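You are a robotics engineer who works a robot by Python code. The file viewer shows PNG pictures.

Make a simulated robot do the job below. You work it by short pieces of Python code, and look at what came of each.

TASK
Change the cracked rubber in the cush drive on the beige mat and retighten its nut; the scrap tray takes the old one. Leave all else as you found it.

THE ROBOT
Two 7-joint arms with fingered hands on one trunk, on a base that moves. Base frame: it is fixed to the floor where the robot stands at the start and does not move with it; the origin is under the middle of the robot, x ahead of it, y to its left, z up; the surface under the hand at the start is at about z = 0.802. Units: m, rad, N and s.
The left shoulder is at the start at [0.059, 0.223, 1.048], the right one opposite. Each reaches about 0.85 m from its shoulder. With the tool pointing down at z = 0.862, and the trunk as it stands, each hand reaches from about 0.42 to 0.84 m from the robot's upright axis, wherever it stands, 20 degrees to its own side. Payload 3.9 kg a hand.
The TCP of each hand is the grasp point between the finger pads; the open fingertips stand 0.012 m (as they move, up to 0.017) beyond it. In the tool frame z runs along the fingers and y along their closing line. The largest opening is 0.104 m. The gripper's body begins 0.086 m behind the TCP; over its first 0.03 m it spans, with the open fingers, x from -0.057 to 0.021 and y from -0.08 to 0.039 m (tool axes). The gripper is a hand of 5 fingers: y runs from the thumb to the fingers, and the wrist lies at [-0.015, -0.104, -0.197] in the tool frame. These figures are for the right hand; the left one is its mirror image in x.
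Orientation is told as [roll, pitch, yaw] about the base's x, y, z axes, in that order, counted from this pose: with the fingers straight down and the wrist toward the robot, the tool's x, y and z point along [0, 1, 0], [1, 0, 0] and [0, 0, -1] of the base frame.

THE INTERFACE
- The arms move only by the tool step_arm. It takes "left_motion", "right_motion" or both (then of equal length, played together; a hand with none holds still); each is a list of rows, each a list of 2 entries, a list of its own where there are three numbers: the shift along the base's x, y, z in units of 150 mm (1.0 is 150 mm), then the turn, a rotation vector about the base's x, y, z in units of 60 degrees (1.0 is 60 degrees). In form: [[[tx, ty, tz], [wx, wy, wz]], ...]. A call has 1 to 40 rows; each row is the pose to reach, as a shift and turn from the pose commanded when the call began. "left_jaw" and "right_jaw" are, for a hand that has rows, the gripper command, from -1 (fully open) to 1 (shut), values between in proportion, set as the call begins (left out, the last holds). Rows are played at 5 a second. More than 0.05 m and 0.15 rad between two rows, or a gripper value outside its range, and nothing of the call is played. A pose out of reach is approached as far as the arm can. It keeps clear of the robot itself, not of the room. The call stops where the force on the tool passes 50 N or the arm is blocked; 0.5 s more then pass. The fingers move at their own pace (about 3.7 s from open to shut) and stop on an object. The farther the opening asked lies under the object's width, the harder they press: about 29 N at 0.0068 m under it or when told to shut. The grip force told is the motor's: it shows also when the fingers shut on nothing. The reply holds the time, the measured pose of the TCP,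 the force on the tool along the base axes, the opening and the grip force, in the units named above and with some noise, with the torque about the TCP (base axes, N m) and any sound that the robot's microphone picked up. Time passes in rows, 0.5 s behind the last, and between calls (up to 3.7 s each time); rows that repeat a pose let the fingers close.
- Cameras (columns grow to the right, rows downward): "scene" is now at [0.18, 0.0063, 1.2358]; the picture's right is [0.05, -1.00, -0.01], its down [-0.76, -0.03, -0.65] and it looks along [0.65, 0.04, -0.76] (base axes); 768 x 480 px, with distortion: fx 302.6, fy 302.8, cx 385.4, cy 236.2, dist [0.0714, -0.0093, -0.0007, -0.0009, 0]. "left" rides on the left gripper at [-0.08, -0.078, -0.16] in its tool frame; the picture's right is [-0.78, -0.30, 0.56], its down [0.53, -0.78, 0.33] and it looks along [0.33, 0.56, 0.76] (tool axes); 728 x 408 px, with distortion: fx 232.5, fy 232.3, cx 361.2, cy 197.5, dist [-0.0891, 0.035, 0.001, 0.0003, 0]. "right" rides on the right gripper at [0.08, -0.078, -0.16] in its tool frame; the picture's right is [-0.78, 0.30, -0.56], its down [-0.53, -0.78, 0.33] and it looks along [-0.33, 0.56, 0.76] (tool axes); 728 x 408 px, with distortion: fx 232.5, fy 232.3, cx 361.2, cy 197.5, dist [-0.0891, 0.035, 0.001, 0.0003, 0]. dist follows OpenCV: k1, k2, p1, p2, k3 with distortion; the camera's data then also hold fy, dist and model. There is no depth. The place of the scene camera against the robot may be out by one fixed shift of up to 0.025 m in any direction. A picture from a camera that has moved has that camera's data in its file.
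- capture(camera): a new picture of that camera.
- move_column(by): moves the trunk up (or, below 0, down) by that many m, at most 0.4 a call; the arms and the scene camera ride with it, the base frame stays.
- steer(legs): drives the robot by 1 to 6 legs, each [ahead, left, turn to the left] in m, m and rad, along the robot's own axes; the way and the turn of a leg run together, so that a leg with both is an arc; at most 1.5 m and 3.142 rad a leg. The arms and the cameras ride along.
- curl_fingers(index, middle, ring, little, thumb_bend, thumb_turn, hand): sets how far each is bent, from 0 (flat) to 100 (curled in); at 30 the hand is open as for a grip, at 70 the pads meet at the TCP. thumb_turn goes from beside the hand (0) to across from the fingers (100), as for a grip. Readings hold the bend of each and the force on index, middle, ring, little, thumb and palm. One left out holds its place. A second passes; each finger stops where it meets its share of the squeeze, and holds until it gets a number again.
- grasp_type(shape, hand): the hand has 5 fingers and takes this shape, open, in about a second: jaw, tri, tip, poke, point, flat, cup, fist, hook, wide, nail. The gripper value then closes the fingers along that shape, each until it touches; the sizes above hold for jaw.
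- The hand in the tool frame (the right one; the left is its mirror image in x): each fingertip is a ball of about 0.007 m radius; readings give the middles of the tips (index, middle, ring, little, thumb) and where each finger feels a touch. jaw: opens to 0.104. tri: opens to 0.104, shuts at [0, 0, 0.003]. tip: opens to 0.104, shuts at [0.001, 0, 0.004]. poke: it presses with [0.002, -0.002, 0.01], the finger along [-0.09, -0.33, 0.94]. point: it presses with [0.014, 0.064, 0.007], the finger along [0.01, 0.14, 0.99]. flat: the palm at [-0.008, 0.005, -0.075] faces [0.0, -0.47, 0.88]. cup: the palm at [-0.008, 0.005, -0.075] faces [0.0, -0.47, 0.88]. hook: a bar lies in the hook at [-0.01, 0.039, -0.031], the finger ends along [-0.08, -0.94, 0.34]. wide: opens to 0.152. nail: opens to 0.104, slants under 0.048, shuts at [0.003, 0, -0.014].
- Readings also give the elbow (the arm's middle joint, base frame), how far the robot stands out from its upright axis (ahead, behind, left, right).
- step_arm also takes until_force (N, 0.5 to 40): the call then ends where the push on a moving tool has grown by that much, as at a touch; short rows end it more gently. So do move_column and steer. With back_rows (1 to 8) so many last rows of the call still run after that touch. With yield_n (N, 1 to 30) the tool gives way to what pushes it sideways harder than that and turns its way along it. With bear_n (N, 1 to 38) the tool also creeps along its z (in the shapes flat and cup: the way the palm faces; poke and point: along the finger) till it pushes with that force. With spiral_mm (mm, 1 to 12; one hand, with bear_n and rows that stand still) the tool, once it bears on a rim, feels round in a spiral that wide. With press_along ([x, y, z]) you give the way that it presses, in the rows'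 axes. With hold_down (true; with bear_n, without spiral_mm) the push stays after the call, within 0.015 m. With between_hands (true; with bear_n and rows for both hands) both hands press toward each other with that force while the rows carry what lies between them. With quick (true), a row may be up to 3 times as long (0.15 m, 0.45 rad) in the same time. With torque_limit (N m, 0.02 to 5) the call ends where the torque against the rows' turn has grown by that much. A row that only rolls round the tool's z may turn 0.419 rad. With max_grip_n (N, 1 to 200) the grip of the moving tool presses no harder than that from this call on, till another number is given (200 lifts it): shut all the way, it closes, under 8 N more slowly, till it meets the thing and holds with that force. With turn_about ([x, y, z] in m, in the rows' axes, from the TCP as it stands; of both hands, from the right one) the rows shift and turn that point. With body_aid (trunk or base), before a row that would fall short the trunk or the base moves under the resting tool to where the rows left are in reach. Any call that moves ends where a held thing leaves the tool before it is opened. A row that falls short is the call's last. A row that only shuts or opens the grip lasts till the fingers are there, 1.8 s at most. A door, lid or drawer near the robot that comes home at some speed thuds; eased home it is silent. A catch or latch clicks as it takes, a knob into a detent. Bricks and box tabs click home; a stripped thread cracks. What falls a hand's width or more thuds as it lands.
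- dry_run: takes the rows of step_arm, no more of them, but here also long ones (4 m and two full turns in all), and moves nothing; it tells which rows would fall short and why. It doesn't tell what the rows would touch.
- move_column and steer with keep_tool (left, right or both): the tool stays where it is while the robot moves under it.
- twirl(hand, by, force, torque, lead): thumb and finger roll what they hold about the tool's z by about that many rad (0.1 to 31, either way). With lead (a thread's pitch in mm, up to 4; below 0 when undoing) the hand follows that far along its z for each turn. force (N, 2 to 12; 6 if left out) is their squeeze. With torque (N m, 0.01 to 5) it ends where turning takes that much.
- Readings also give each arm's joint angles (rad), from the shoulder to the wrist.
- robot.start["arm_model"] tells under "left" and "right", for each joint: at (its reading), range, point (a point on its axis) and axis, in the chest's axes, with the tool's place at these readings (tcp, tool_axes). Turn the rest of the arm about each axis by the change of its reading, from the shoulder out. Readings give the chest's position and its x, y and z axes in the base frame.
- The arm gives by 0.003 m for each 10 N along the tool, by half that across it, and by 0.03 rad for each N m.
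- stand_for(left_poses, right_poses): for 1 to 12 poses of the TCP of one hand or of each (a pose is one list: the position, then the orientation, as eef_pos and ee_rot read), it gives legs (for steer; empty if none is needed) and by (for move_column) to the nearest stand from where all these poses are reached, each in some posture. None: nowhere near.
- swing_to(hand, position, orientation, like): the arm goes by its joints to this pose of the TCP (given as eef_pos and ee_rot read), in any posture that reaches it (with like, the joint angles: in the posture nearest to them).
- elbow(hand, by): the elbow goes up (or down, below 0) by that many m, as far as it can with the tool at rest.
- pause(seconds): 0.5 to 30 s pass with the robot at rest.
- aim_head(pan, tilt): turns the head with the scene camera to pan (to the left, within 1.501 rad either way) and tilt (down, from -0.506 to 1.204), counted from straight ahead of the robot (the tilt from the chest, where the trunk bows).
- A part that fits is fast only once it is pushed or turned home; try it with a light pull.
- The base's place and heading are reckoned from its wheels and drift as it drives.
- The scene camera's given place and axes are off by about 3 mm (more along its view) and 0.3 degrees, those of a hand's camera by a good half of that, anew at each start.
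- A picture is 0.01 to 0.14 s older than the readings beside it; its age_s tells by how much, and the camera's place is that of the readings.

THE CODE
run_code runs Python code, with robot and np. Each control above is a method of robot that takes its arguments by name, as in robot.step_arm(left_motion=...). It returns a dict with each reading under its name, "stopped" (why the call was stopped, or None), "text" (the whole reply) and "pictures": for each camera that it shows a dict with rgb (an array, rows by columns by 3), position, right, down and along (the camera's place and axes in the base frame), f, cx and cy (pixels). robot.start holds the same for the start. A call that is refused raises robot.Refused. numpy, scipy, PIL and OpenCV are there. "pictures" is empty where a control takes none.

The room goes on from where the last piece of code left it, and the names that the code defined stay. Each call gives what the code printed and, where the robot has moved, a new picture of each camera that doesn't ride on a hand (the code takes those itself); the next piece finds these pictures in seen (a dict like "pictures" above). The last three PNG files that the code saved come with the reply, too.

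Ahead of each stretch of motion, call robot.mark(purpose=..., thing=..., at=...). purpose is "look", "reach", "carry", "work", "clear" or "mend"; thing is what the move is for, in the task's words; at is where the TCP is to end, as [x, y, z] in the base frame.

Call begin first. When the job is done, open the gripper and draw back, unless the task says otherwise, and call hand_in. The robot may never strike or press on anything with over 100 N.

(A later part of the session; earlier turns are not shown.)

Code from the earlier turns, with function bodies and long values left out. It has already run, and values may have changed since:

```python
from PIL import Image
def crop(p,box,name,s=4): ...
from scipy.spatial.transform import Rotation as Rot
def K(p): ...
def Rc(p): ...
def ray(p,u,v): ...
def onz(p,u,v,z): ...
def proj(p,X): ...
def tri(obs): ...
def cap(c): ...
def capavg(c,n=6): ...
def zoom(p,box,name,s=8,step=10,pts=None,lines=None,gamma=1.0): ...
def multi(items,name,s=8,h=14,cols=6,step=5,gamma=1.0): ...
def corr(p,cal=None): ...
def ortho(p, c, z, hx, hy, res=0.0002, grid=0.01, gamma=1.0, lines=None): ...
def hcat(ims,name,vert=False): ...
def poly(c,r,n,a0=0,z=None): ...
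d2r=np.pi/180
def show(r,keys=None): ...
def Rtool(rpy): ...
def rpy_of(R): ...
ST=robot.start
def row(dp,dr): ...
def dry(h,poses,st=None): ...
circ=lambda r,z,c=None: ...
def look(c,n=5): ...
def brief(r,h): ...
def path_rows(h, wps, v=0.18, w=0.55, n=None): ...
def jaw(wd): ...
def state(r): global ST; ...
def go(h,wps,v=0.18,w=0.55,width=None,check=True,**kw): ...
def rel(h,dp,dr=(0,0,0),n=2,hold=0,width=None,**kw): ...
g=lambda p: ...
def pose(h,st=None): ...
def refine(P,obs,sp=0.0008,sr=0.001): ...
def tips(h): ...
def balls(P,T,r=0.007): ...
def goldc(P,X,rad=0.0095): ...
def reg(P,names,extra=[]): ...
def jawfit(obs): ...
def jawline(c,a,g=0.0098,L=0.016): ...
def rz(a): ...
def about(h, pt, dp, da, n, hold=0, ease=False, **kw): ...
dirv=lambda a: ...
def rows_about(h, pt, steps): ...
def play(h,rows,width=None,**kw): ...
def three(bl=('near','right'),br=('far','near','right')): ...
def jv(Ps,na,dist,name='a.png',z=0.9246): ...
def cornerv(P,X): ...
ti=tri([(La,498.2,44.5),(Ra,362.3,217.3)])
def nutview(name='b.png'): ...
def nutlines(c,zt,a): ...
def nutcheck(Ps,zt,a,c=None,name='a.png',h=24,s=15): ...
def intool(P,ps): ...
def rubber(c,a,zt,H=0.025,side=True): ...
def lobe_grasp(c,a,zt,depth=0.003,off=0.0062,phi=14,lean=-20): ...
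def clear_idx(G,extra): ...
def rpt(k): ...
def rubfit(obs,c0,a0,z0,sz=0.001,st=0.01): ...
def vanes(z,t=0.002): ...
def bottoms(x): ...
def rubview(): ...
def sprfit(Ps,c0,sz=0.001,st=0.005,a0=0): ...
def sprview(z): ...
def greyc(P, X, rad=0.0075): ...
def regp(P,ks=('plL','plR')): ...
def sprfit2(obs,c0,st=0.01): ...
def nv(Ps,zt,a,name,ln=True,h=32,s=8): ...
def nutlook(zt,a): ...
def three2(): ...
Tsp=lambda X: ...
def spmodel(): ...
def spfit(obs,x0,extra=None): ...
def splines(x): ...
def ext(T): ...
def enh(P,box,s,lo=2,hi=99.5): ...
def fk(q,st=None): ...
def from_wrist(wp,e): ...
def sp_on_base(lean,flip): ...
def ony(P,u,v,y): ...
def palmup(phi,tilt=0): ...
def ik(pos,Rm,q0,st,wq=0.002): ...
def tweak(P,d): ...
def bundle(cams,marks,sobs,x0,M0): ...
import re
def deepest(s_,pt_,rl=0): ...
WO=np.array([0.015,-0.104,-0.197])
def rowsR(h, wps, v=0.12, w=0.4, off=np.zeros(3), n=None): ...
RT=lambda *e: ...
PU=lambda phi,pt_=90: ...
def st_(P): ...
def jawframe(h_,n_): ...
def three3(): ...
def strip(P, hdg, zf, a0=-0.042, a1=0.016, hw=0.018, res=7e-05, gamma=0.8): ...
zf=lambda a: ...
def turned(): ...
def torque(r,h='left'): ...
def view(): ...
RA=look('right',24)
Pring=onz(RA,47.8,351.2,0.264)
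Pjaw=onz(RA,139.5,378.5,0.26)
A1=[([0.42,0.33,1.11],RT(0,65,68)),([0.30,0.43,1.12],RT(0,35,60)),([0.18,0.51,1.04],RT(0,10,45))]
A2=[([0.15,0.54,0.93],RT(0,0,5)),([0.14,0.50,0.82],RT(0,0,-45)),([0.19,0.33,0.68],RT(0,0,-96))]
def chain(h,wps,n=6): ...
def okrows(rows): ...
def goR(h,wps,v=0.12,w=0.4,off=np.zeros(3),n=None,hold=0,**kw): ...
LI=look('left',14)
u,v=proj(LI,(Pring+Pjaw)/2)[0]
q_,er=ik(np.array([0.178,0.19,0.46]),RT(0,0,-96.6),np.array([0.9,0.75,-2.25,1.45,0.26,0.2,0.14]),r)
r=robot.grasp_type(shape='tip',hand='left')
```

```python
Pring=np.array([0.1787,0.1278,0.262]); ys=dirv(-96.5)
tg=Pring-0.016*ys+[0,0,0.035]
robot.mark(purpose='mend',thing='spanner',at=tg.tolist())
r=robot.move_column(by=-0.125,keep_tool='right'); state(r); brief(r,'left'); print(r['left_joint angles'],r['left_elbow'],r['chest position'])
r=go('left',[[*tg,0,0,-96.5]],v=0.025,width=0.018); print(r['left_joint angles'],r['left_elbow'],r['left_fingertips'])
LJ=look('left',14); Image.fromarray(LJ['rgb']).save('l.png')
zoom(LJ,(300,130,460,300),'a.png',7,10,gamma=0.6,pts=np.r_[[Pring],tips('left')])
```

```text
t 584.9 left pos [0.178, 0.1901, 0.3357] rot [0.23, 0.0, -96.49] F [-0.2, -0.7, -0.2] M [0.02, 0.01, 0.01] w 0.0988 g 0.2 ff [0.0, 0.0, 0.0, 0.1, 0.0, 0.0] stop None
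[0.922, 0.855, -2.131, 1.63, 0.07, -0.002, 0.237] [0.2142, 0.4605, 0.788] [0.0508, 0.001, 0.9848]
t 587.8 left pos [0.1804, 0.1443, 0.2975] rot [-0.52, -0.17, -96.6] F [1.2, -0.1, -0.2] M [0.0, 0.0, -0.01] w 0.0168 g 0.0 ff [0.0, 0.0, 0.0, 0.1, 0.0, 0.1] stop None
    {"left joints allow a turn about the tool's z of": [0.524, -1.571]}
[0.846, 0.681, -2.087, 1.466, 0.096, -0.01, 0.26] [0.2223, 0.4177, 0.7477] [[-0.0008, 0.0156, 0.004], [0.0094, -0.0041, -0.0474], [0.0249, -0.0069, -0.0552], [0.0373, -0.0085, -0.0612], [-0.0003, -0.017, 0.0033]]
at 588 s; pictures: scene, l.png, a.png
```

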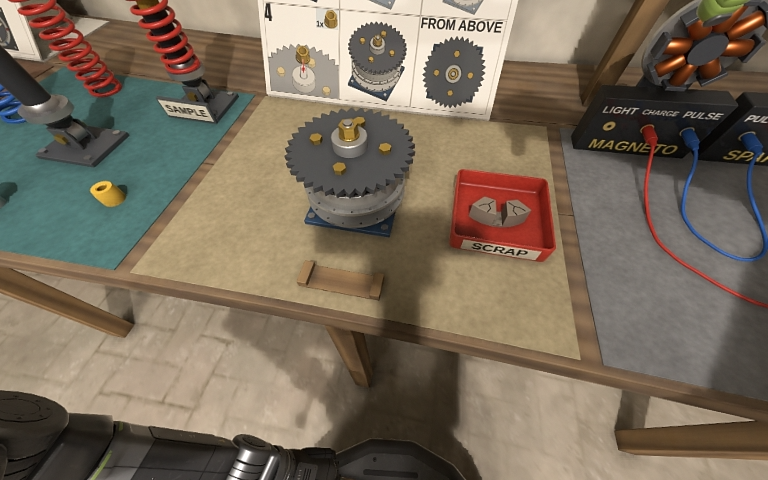

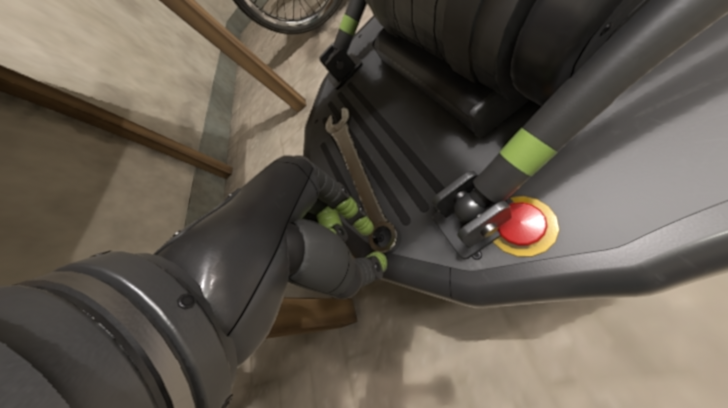

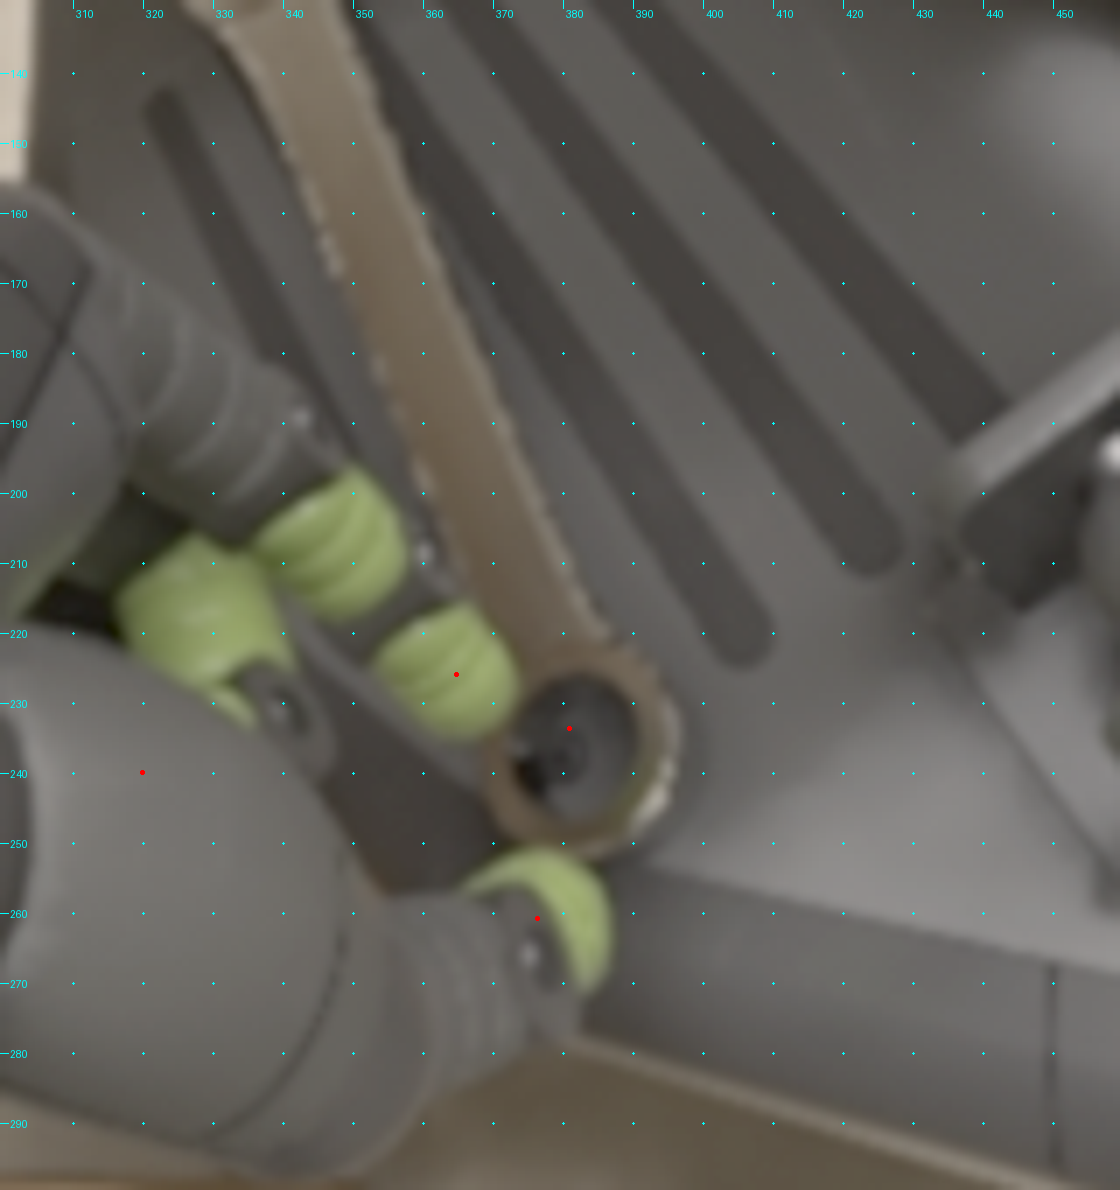

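```python
print(tri([(LI,406.2,223.8),(RA,47.8,351.2),(LJ,381.7,236.2)]))
for z in (0.260,0.262,0.264): print(onz(LJ,381.7,236.2,z).round(4))
Pring=onz(LJ,381.7,236.2,0.2625)
ortho(LJ,Pring,0.2625,0.025,0.025,0.00007,0.005,gamma=0.6,lines=[circ(Pring,0.0103),circ(Pring,0.0147)]).save('a.png')
Rg=RT(0,0,-96.5); ti=np.array(r['left_fingertips'][0]); print(tips('left')[[0,4]].round(4))
def lowest(xy,pt_):
    Rg=RT(0,pt_,-96.5); zs=np.arange(0.275,0.2349,-0.002)
    t=dry('left',[[*(np.r_[xy,0.295]-Rg@ti),0,pt_,-96.5]]+[[*(np.r_[xy,z]-Rg@ti),0,pt_,-96.5] for z in zs])['text']; m=re.search(r'short: row (\d+)',t)
    return (round(float(zs[int(m.group(1))-3]),3),re.search(r'\(row \d+: ([^;]*)',t).group(1)[-14:]) if m else 'all'
print(lowest(Pring[:2],0))
for d_ in (0.03,0.04,0.05,0.06,0.07,0.08,0.09):
    xy=Pring[:2]+d_*dirv(72)[:2]; print(d_,np.linalg.norm(xy).round(3),lowest(xy,0),lowest(xy,-12))
```

```text
(array([0.17909166, 0.12802378, 0.25938857]), [array([-0.2,  0.7]), array([-0.1, -0.1]), array([ 0.3, -1.6])])
[0.1799 0.1295 0.26  ]
[0.1792 0.1305 0.262 ]
[0.1785 0.1315 0.264 ]
Traceback (most recent call last):
  File "code171", line 4, in <module>
    ortho(LJ,Pring,0.2625,0.025,0.025,0.00007,0.005,gamma=0.6,lines=[circ(Pring,0.0103),circ(Pring,0.0147)]).save('a.png')
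                                                                     ~~~~^^^^^^^^^^^^^^
  File "code10", line 2, in <lambda>
    circ=lambda r,z,c=None:poly([*(C if c is None else c[:2]),z],r,72)
                           ~~~~^^^^^^^^^^^^^^^^^^^^^^^^^^^^^^^^^^^^^^^
  File "code7", line 33, in poly
    return [np.array([c[0]+r*np.cos(a0+2*np.pi*i/n),c[1]+r*np.sin(a0+2*np.pi*i/n),c[2] if z is None else z]) for i in range(n+1)]
            ~~~~~~~~^^^^^^^^^^^^^^^^^^^^^^^^^^^^^^^^^^^^^^^^^^^^^^^^^^^^^^^^^^^^^^^^^^^^^^^^^^^^^^^^^^^^^^^^
ValueError: setting an array element with a sequence. The requested array has an inhomogeneous shape after 1 dimensions. The detected shape was (3,) + inhomogeneous part.
at 588 s; pictures: none, as the robot has not moved
```

```python
Pring=onz(LJ,381.7,236.2,0.2615)
ortho(LJ,Pring,0.2615,0.025,0.025,0.00007,0.005,gamma=0.6,lines=[circ(0.0103,0.2615,Pring),circ(0.0147,0.2615,Pring)]).save('a.png')
ti=np.array(r['left_fingertips'][0]); print(Pring,tips('left')[[0,4]].round(4))
def lowest(xy,pt_):
    Rg=RT(0,pt_,-96.5); zs=np.arange(0.275,0.2349,-0.002)
    t=dry('left',[[*(np.r_[xy,0.295]-Rg@ti),0,pt_,-96.5]]+[[*(np.r_[xy,z]-Rg@ti),0,pt_,-96.5] for z in zs])['text']; m=re.search(r'short: row (\d+)',t)
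    return (round(float(zs[int(m.group(1))-3]),3),re.search(r'\(row \d+: ([^;]*)',t).group(1)[-14:]) if m else 'all'
print(lowest(Pring[:2],0))
for d_ in (0.03,0.04,0.05,0.06,0.07,0.08,0.09):
    xy=Pring[:2]+d_*dirv(72)[:2]; print(d_,np.linalg.norm(xy).round(3),lowest(xy,0),lowest(xy,-12))
```

```text
[0.17939743 0.13029156 0.2615    ] [[0.1777 0.1286 0.2932]
 [0.1819 0.161  0.2938]]
(0.259, "e robot's body")
0.03 0.247 (0.259, "e robot's body") (0.263, "e robot's body")
0.04 0.255 (0.259, "e robot's body") (0.259, "e robot's body")
0.05 0.264 (0.259, "e robot's body") (0.259, "e robot's body")
0.06 0.273 (0.255, "e robot's body") (0.255, "e robot's body")
0.07 0.281 (0.239, "e robot's body") all
0.08 0.29 all all
0.09 0.299 all all
at 588 s; pictures: scene, a.png
```

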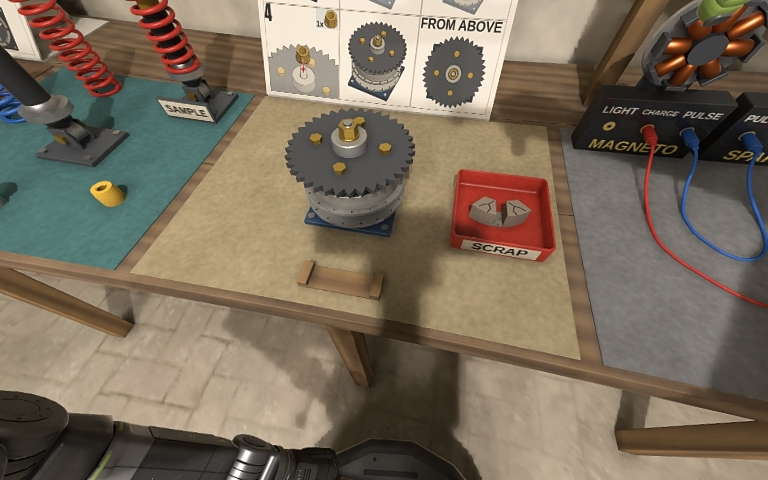

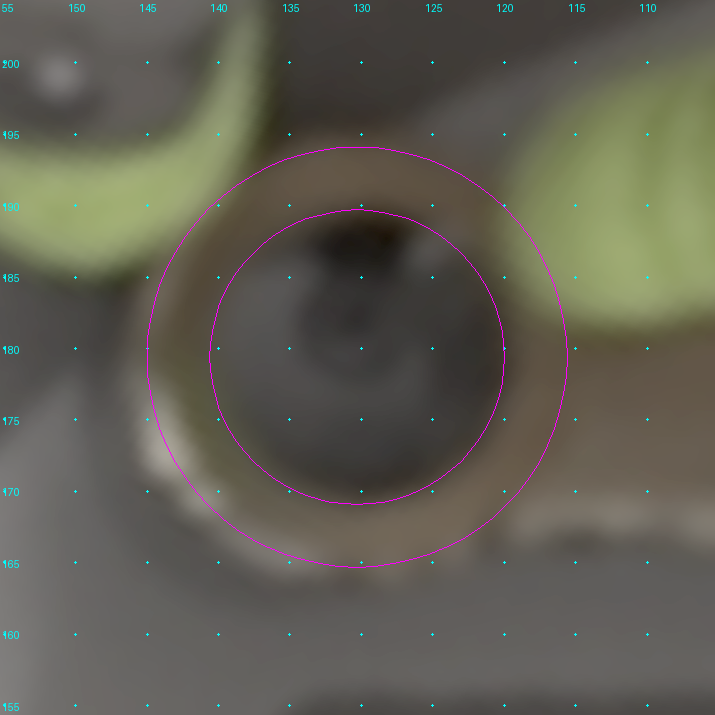

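```python
tg=np.r_[Pring[:2],0.2595]-RT(0,0,-96.5)@ti
robot.mark(purpose='mend',thing='spanner',at=tg.tolist())
r=go('left',[[*(tg+[0,0,0.018]),0,0,-96.5],[*tg,0,0,-96.5]],v=0.03,until_force=2.5); print(tips('left')[[0,4]].round(4),r['left_joint angles'])
LK=look('left',12)
zoom(LK,(310,160,430,290),'a.png',8,10,gamma=0.6,pts=tips('left')[[0,4]],lines=[circ(0.0155,0.2615,Pring)])
```

```text
t 589.8 left pos [0.1809, 0.1446, 0.2648] rot [0.46, 0.0, -96.6] F [-0.4, 0.4, -0.5] M [0.01, -0.03, 0.04] w 0.0168 g 0.1 ff [0.0, 0.1, 0.0, 0.0, 0.0, 0.1] stop None
    {"left joints allow a turn about the tool's z of": [0.524, -1.571]}
[[0.179  0.1295 0.261 ]
 [0.1833 0.1618 0.2617]] [0.766, 0.618, -2.032, 1.302, 0.08, 0.063, 0.239]
at 590 s; pictures: scene, a.png
```

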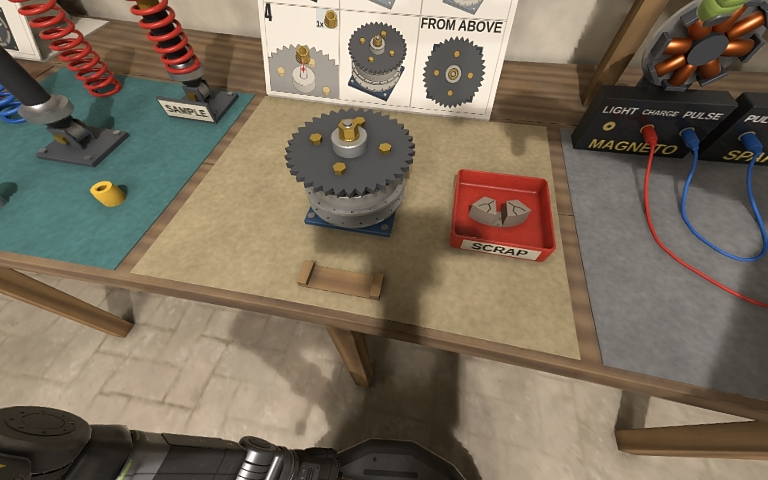

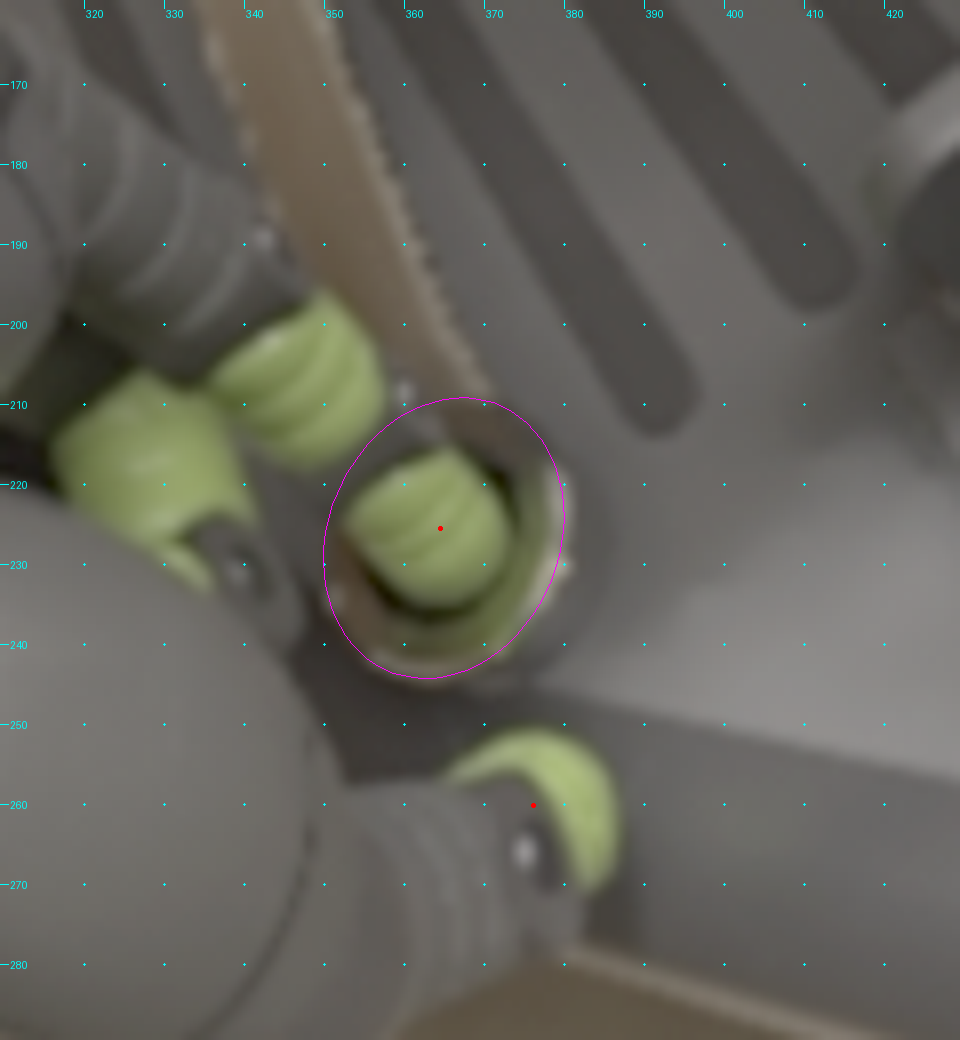

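```python
import inspect
L=look('left'); Rr=look('right'); S=look('scene')
Image.fromarray(L['rgb']).resize((1456,816)).save('a.png')
Image.fromarray(Rr['rgb']).resize((1456,816)).save('b.png')
Image.fromarray(S['rgb']).resize((1536,960)).save('c.png')
print(pose('left')); print(tips('left')); print({k:ST[k] for k in ST if k.startswith('left') })
print([k for k in ST.keys()])
```

```text
(array([0.18160598, 0.14487834, 0.26502656]), array([ 0.008,  0.   , -1.686]))
[[0.17904989 0.12947002 0.26102028]
 [0.19103798 0.14791426 0.31250024]
 [0.20669462 0.14892122 0.32042399]
 [0.21914827 0.14909081 0.32652299]
 [0.18328834 0.1617971  0.26172426]]
{'left_eef_pos': [0.1809, 0.1446, 0.2648], 'left_ee_rot': [0.008, 0.0, -1.686], 'left_force': [-0.4, 0.4, -0.5], 'left_moment': [0.01, -0.03, 0.04], 'left_width': 0.0168, 'left_gripper_force': 0.1, 'left_shape': 'tip', 'left_bend': [63.0, 93.0, 95.0, 96.0, 63.0, 100.0], 'left_finger forces': [0.0, 0.1, 0.0, 0.0, 0.0, 0.1], 'left_fingertips': [[-0.0008, 0.0156, 0.004], [0.0094, -0.0041, -0.0474], [0.0249, -0.0069, -0.0552], [0.0373, -0.0085, -0.0612], [-0.0003, -0.017, 0.0033]], 'left_joint angles': [0.766, 0.618, -2.032, 1.302, 0.08, 0.063, 0.239], 'left_elbow': [0.2121, 0.3964, 0.7276], "left joints allow a turn about the tool's z of": [0.524, -1.571], 'left_cam': (array([0.1095, 0.2317, 0.4246]), array([[-0.73367844,  0.62303079,  0.27119842],
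       [ 0.38433898,  0.70963718, -0.59050709],
       [-0.56035658, -0.3290102 , -0.76010051]]))}
['stopped', 'text', 'time_s', 'left_eef_pos', 'left_ee_rot', 'left_force', 'left_moment', 'left_width', 'left_gripper_force', 'left_shape', 'left_bend', 'left_finger forces', 'left_fingertips', 'left_joint angles', 'left_elbow', 'right_eef_pos', 'right_ee_rot', 'right_force', 'right_moment', 'right_width', 'right_gripper_force', 'right_shape', 'right_bend', 'right_finger forces', 'right_fingertips', 'right_joint angles', 'right_elbow', "left joints allow a turn about the tool's z of", 'trunk travel left (down, up)', 'robot x, y, heading', 'stands out', 'chest position', 'chest axes', 'head pan, tilt', 'left_cam', 'right_cam']
at 590 s; pictures: a.png, b.png, c.png
```

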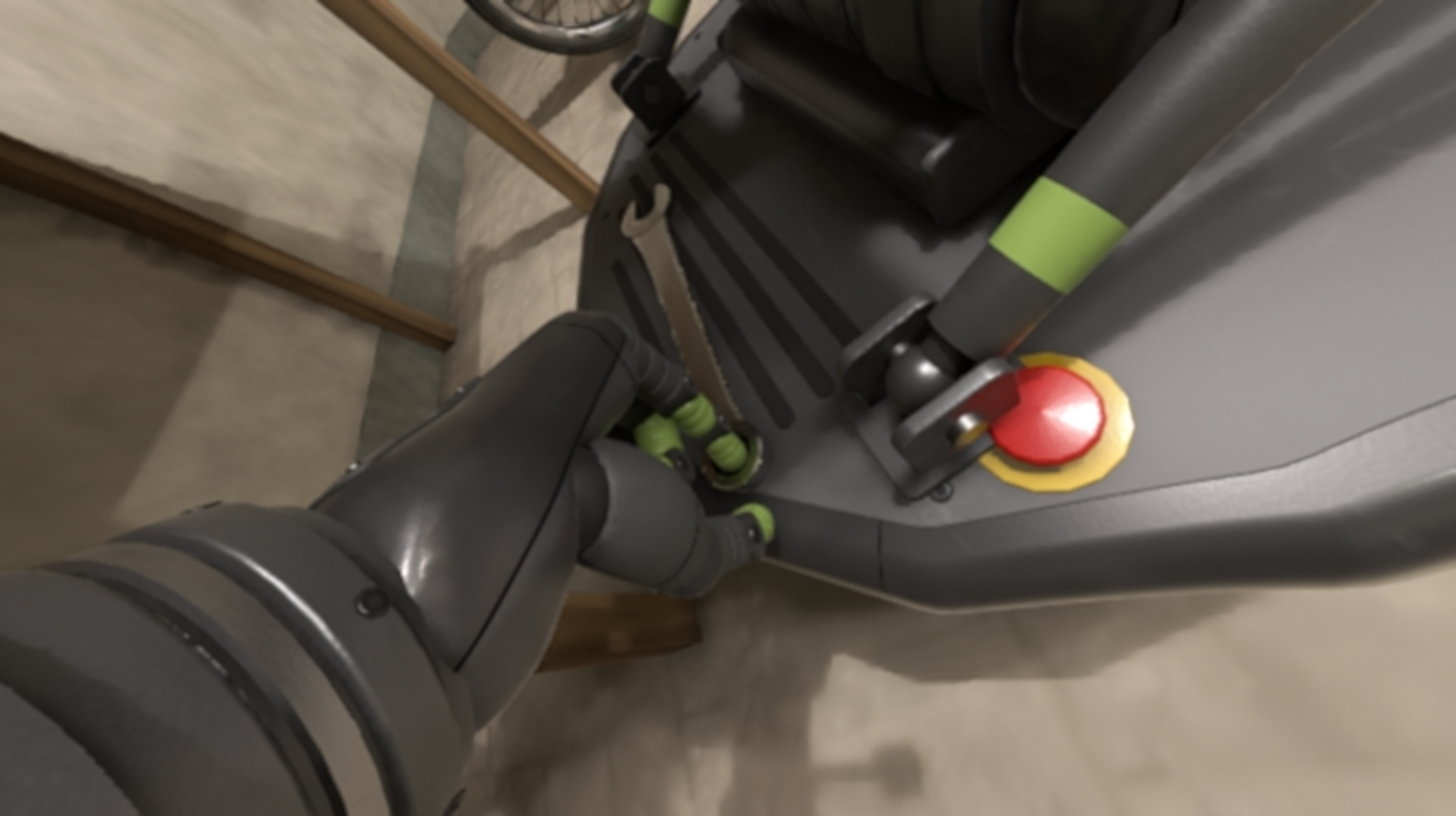

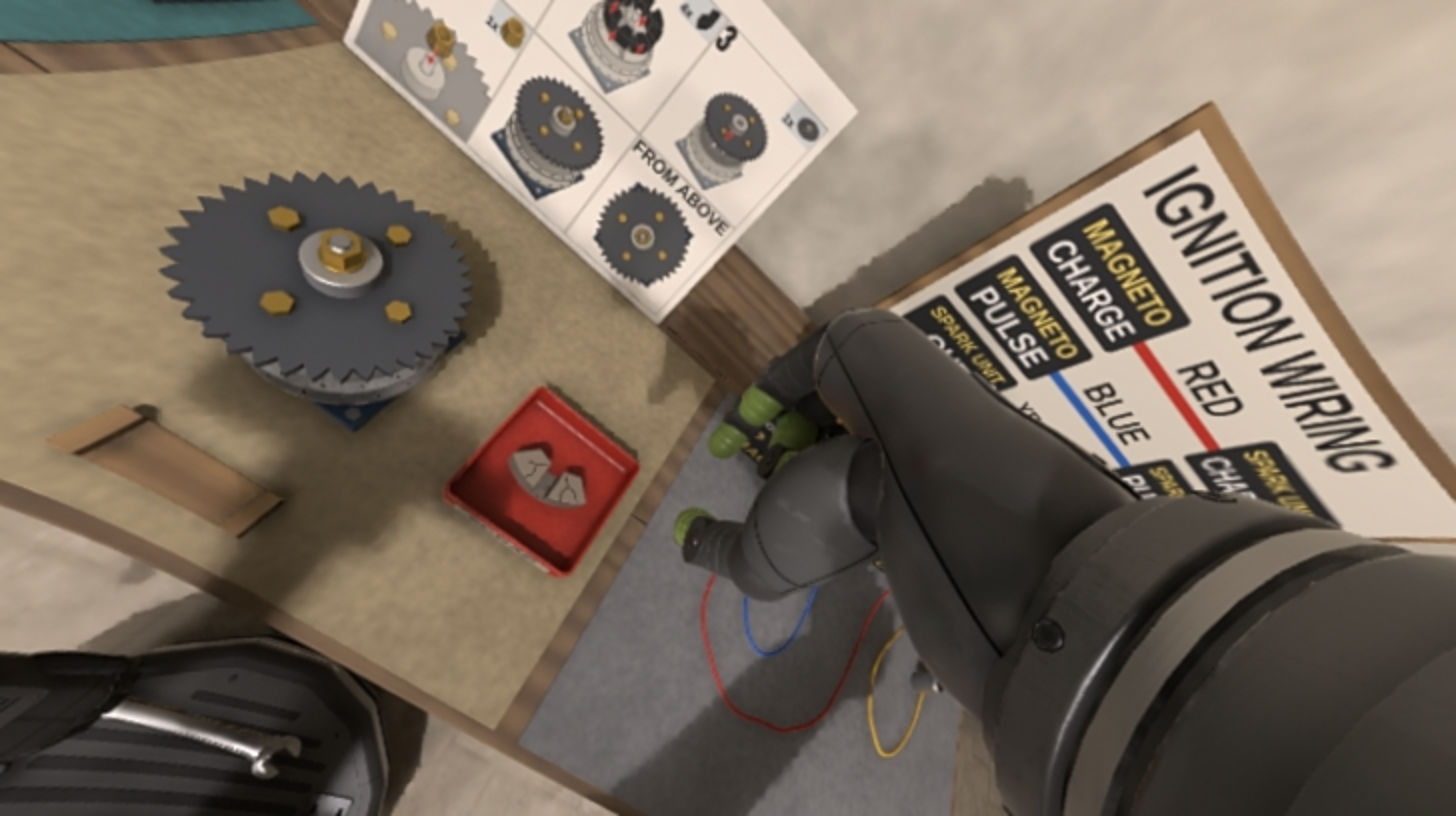

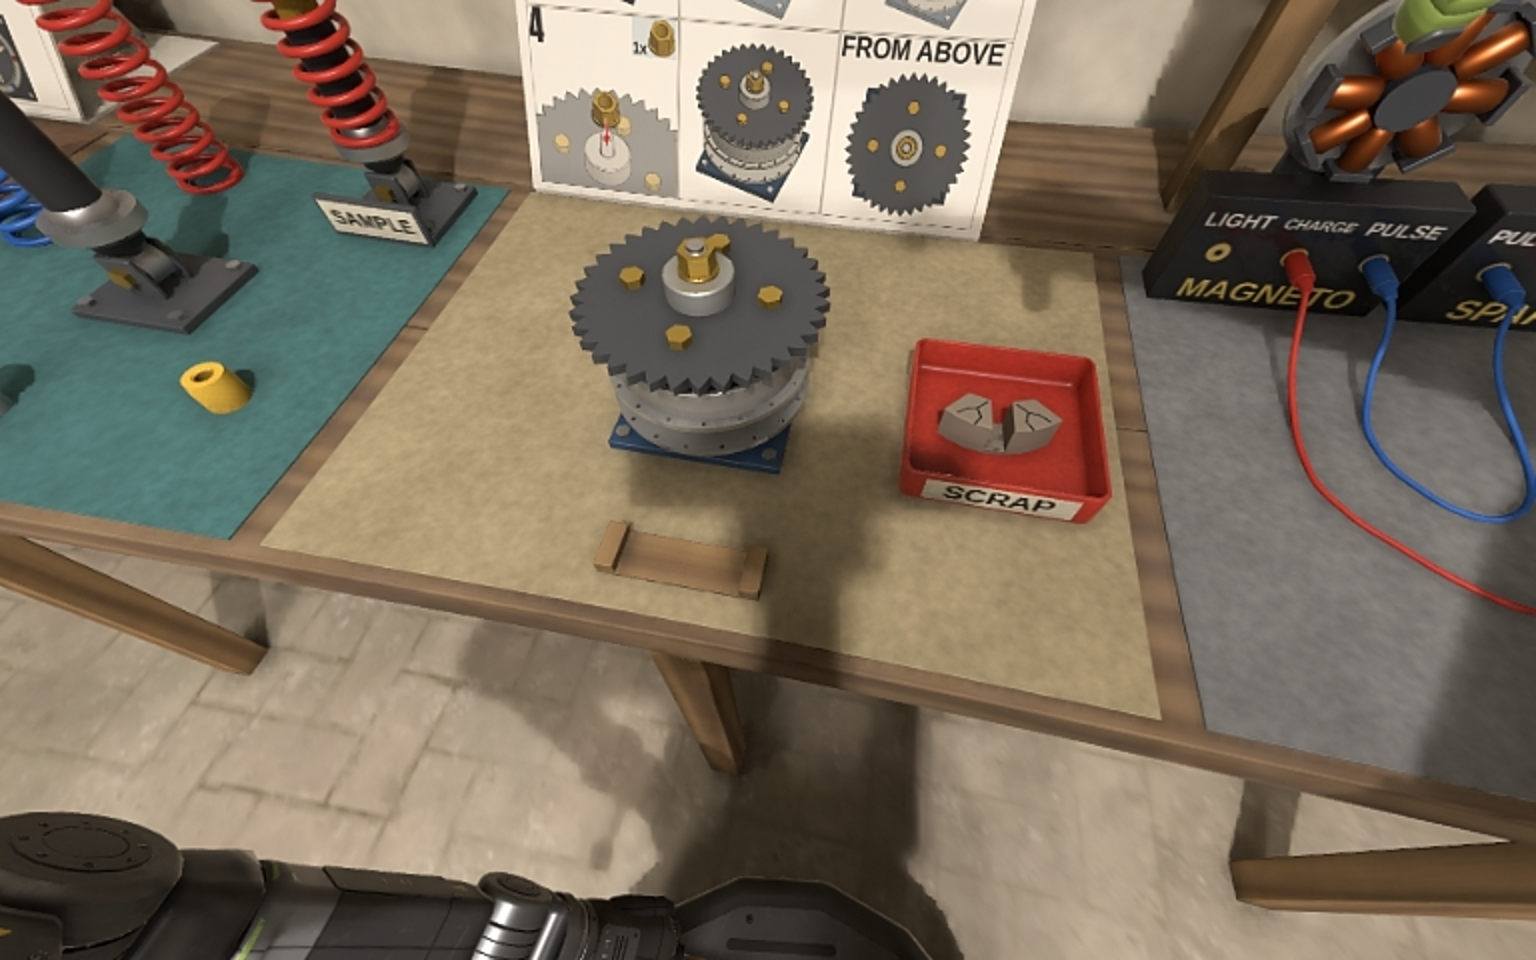

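```python
p,e=pose('left')
d=dirv(72); print(d)
d3=np.r_[d[:2],0]
tgt=p+0.045*d3; tgt[2]=0.2642
print(dry('left',[[*tgt,0,0,-96.5],[*(tgt+0.04*d3),0,0,-98]])['text'])
robot.mark(purpose='mend',thing='spanner',at=(tgt+0.04*d3).tolist())
r=goR('left',[(tgt,RT(0,0,-96.5))],v=0.03,w=0.2)
L=look('left'); print(tips('left'))
ti_=tips('left')[0]
zoom(L,(280,70,480,300),'a.png',s=5,step=20,lines=[circ(0.0155,0.2615,ti_[:2]),circ(0.27,0.25,(0,0))],gamma=0.7)
```

```text
[0.30901699 0.95105652 0.        ]
every row is in reach
left fingertips at the last pose, as now bent (base frame): [[0.205, 0.212, 0.26], [0.218, 0.229, 0.311], [0.234, 0.23, 0.319], [0.246, 0.229, 0.325], [0.211, 0.244, 0.261]]
left hand would fall short: row 3, 4, 5, 6, 7, 8, 9 (row 3: the arm would meet the robot's body; short by 0.007 m and 0.0 rad; no clear posture reaches the last pose from here; it does with the base -0.071 m ahead and 0.071 to the left; it does with the tool turned by [-0.209, -0.157, 0.0] rad about the base axes; with body_aid the robot looks for a place from which the rows are in reach)
left fingertips at the last pose, as now bent (base frame): [[0.193, 0.174, 0.259], [0.205, 0.191, 0.311], [0.221, 0.192, 0.318], [0.233, 0.192, 0.324], [0.197, 0.205, 0.261]]
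Traceback (most recent call last):
  File "code176", line 7, in <module>
    r=goR('left',[(tgt,RT(0,0,-96.5))],v=0.03,w=0.2)
  File "code168", line 8, in goR
    if 'every row is in reach' not in d['text']: print(d['text']); raise RuntimeError('reach')
                                                                   ^^^^^^^^^^^^^^^^^^^^^^^^^^^
RuntimeError: reach
at 590 s; pictures: scene
```

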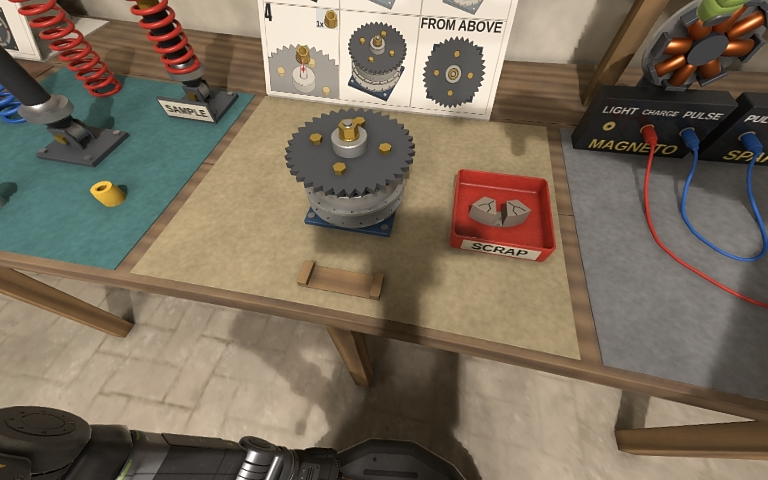

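```python
p,e=pose('left')
for z in (0.2646,0.265,0.2654,0.266,0.2665,0.267):
    tgt=p+0.045*d3; tgt[2]=z
    rows=rowsR('left',[(tgt,Rtool(e))],0.03,0.2)
    t=robot.dry_run(left_motion=rows)['text']; print(z,t[:200])
```

```text
0.2646 left hand would fall short: row 3, 4, 5, 6, 7, 8, 9 (row 3: the arm would meet the robot's body; short by 0.007 m and 0.0 rad; no clear posture reaches the last pose from here; it does with the base -
0.265 left hand would fall short: row 3, 4, 5, 6, 7, 8, 9 (row 3: the arm would meet the robot's body; short by 0.005 m and 0.0 rad; no clear posture reaches the last pose from here; it does with the base 0
0.2654 left hand would fall short: row 3, 5, 6, 7 (row 3: the arm would meet the robot's body; short by 0.005 m and 0.0 rad; another posture of the arm reaches the last pose; with body_aid the robot looks fo
0.266 left hand would fall short: row 5 (row 5: the arm would meet the robot's body; short by 0.005 m and 0.0 rad; another posture of the arm reaches the last pose; with body_aid the robot looks for a place
0.2665 every row is in reach
left fingertips at the last pose, as now bent (base frame): [[0.193, 0.174, 0.262], [0.205, 0.191, 0.313], [0.221, 0.192, 0.321], [0.233, 0.192, 0.327], [0.197, 0.205, 0.263]]
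0.267 every row is in reach
left fingertips at the last pose, as now bent (base frame): [[0.193, 0.174, 0.262], [0.205, 0.191, 0.313], [0.221, 0.192, 0.321], [0.233, 0.192, 0.328], [0.197, 0.205, 0.263]]
at 590 s; pictures: scene
```

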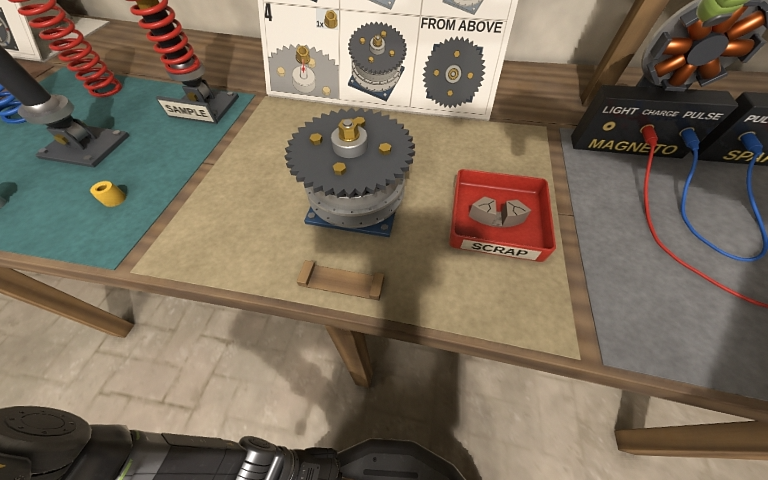

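```python
p,e=pose('left')
tgt=p+0.045*d3; tgt[2]=0.2663
rows=rowsR('left',[(tgt,Rtool(e))],0.03,0.2)
r=play('left',rows)
L=look('left'); print(tips('left'))
ti_=tips('left')[0]
zoom(L,(280,70,480,300),'a.png',s=5,step=20,lines=[circ(0.0155,0.2615,ti_[:2]),circ(0.27,0.25,(0,0))],gamma=0.7)
print(ST['left_joint angles'],ST['left_elbow'])
```

```text
t 592.1 left pos [0.1947, 0.1888, 0.2663] rot [0.46, 0.0, -96.6] F [-0.1, -1.1, 1.2] M [0.0, -0.03, 0.02] w 0.0189 g 0.1 ff [1.5, 0.0, 0.0, 0.1, 0.0, 0.0] stop None
    {'left_touch': [[-0.0009, 0.0107, 0.0056], None, None, None, None], "left joints allow a turn about the tool's z of": [3.665, -1.745]}
[[0.1938268  0.17211477 0.26182748]
 [0.20488798 0.19036426 0.31310024]
 [0.22054462 0.19137122 0.32102399]
 [0.23299827 0.19154081 0.32712299]
 [0.19713834 0.2042471  0.26232426]]
[0.805, 0.681, -2.061, 1.267, 0.075, 0.168, 0.246] [0.2118, 0.4149, 0.7415]
at 592 s; pictures: scene, a.png
```

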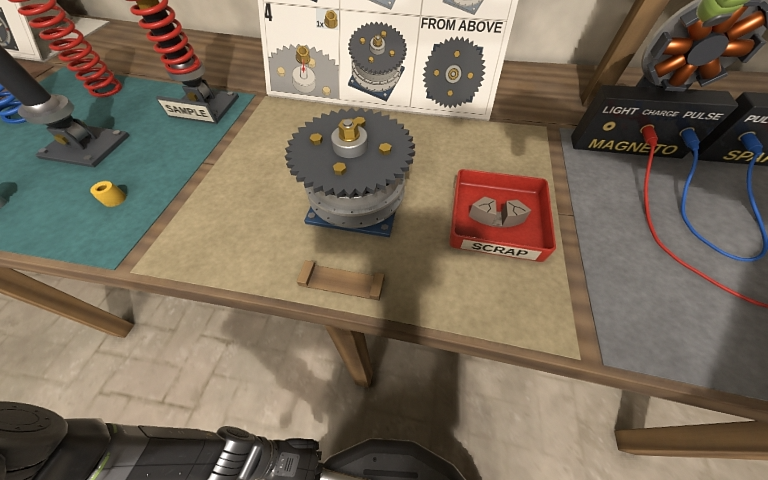

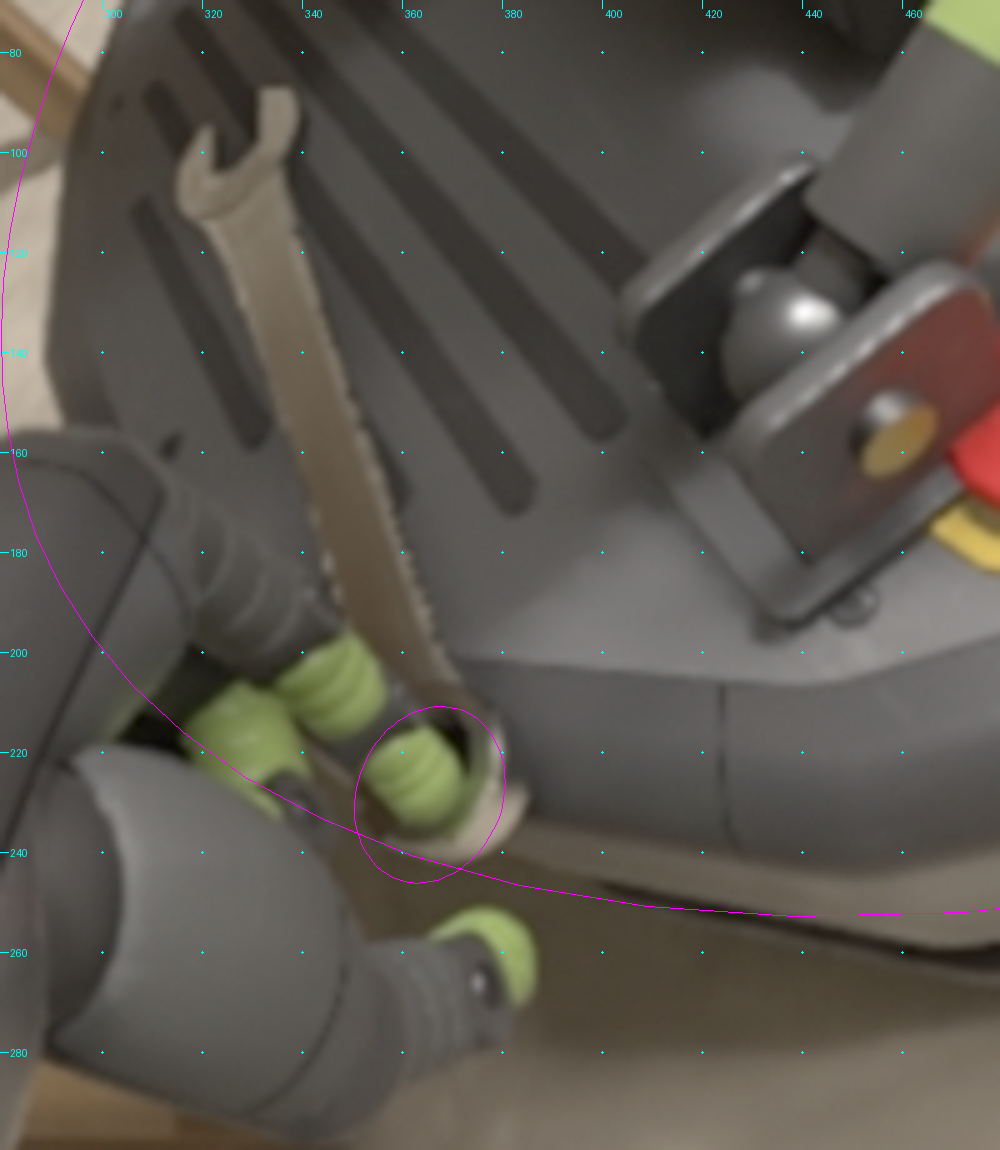

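```python
p,e=pose('left')
tgt=p+0.042*d3; tgt[2]=0.265
rows=rowsR('left',[(tgt,Rtool(e))],0.03,0.2)
print(robot.dry_run(left_motion=rows)['text'])
r=play('left',rows)
L=look('left'); print(tips('left'))
ti_=tips('left')[0]
zoom(L,(280,70,480,300),'a.png',s=5,step=20,lines=[circ(0.0155,0.2615,ti_[:2]),circ(0.27,0.25,(0,0))],gamma=0.7)
print(ST['left_joint angles'],ST['left_elbow'])
```

```text
every row is in reach
left fingertips at the last pose, as now bent (base frame): [[0.207, 0.212, 0.261], [0.218, 0.231, 0.312], [0.234, 0.232, 0.32], [0.246, 0.232, 0.326], [0.21, 0.245, 0.262]]
t 594.4 left pos [0.2084, 0.2267, 0.2649] rot [0.29, 0.0, -96.66] F [-1.3, -2.5, 2.3] M [-0.06, 0.0, -0.05] w 0.0173 g 0.1 ff [2.6, 0.0, 0.0, 0.0, 0.1, 0.0] stop None
    {'left_touch': [[-0.0002, 0.0138, 0.0095], None, None, None, None], "left joints allow a turn about the tool's z of": [3.665, -1.745]}
[[0.20606635 0.21047978 0.26205354]
 [0.21755155 0.22997967 0.31269991]
 [0.23323273 0.23096823 0.32057731]
 [0.24570466 0.23112325 0.32663923]
 [0.20966454 0.24388791 0.26195204]]
[0.831, 0.721, -2.084, 1.206, 0.065, 0.276, 0.257] [0.2154, 0.4244, 0.7507]
at 594 s; pictures: scene, a.png
```

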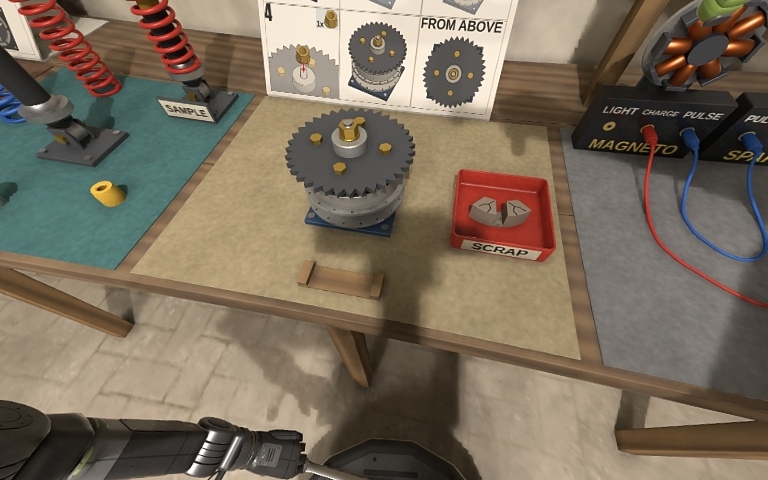

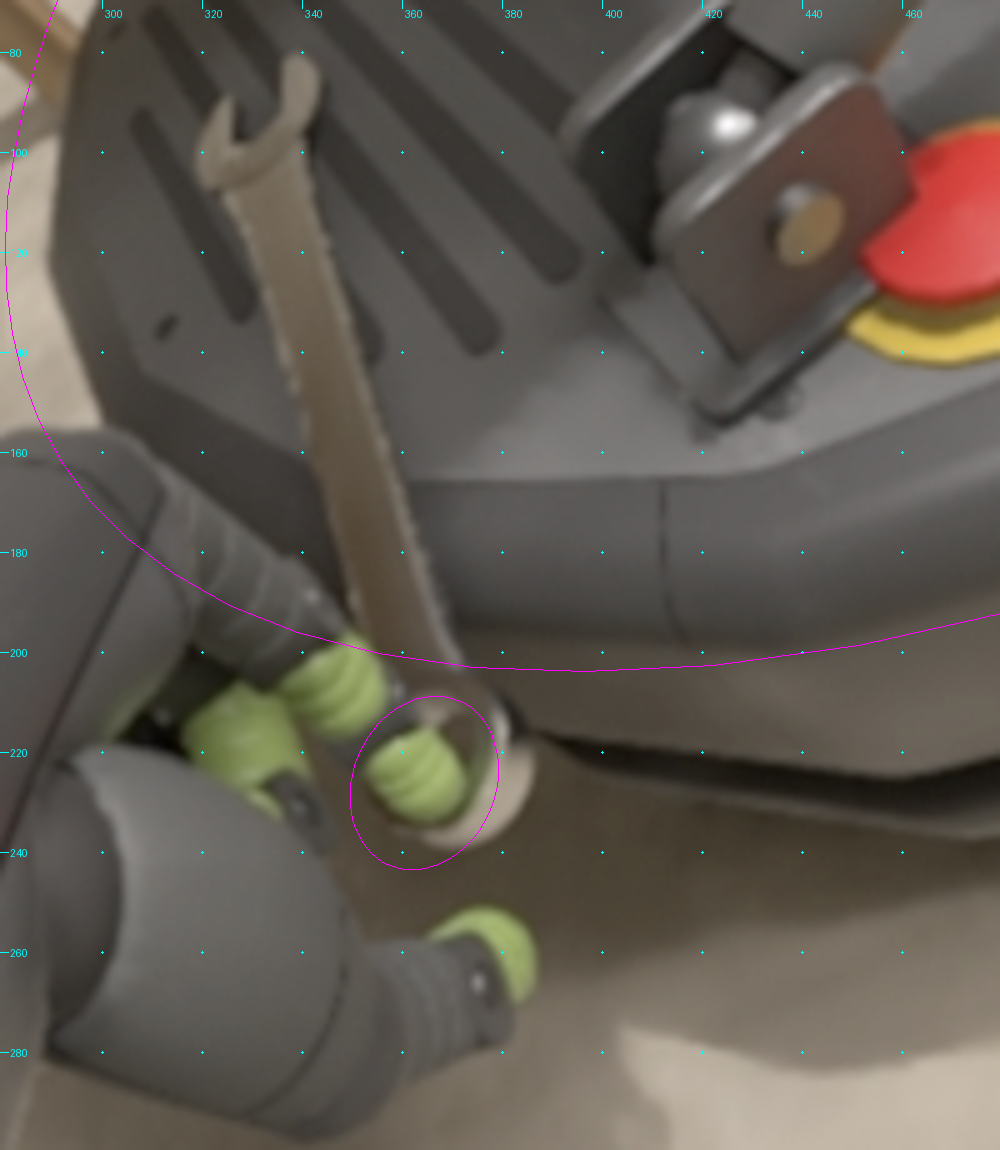

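```python
L=look('left',8)
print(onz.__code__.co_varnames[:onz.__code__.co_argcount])
ims=[]
for c in ((0.2035,0.2045),):
    zoom(L,(335,190,405,260),'a.png',s=14,step=10,lines=[circ(0.0155,0.2575,c),circ(0.0102,0.2575,c),circ(0.0155,0.2455,c)],gamma=0.7)
zoom(L,(335,190,405,260),'b.png',s=14,step=10,gamma=0.7)
Rr=look('right',8)
zoom(Rr,(0,300,160,408),'c.png',s=8,step=20,gamma=0.7)
```

```text
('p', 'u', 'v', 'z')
at 594 s; pictures: a.png, b.png, c.png
```

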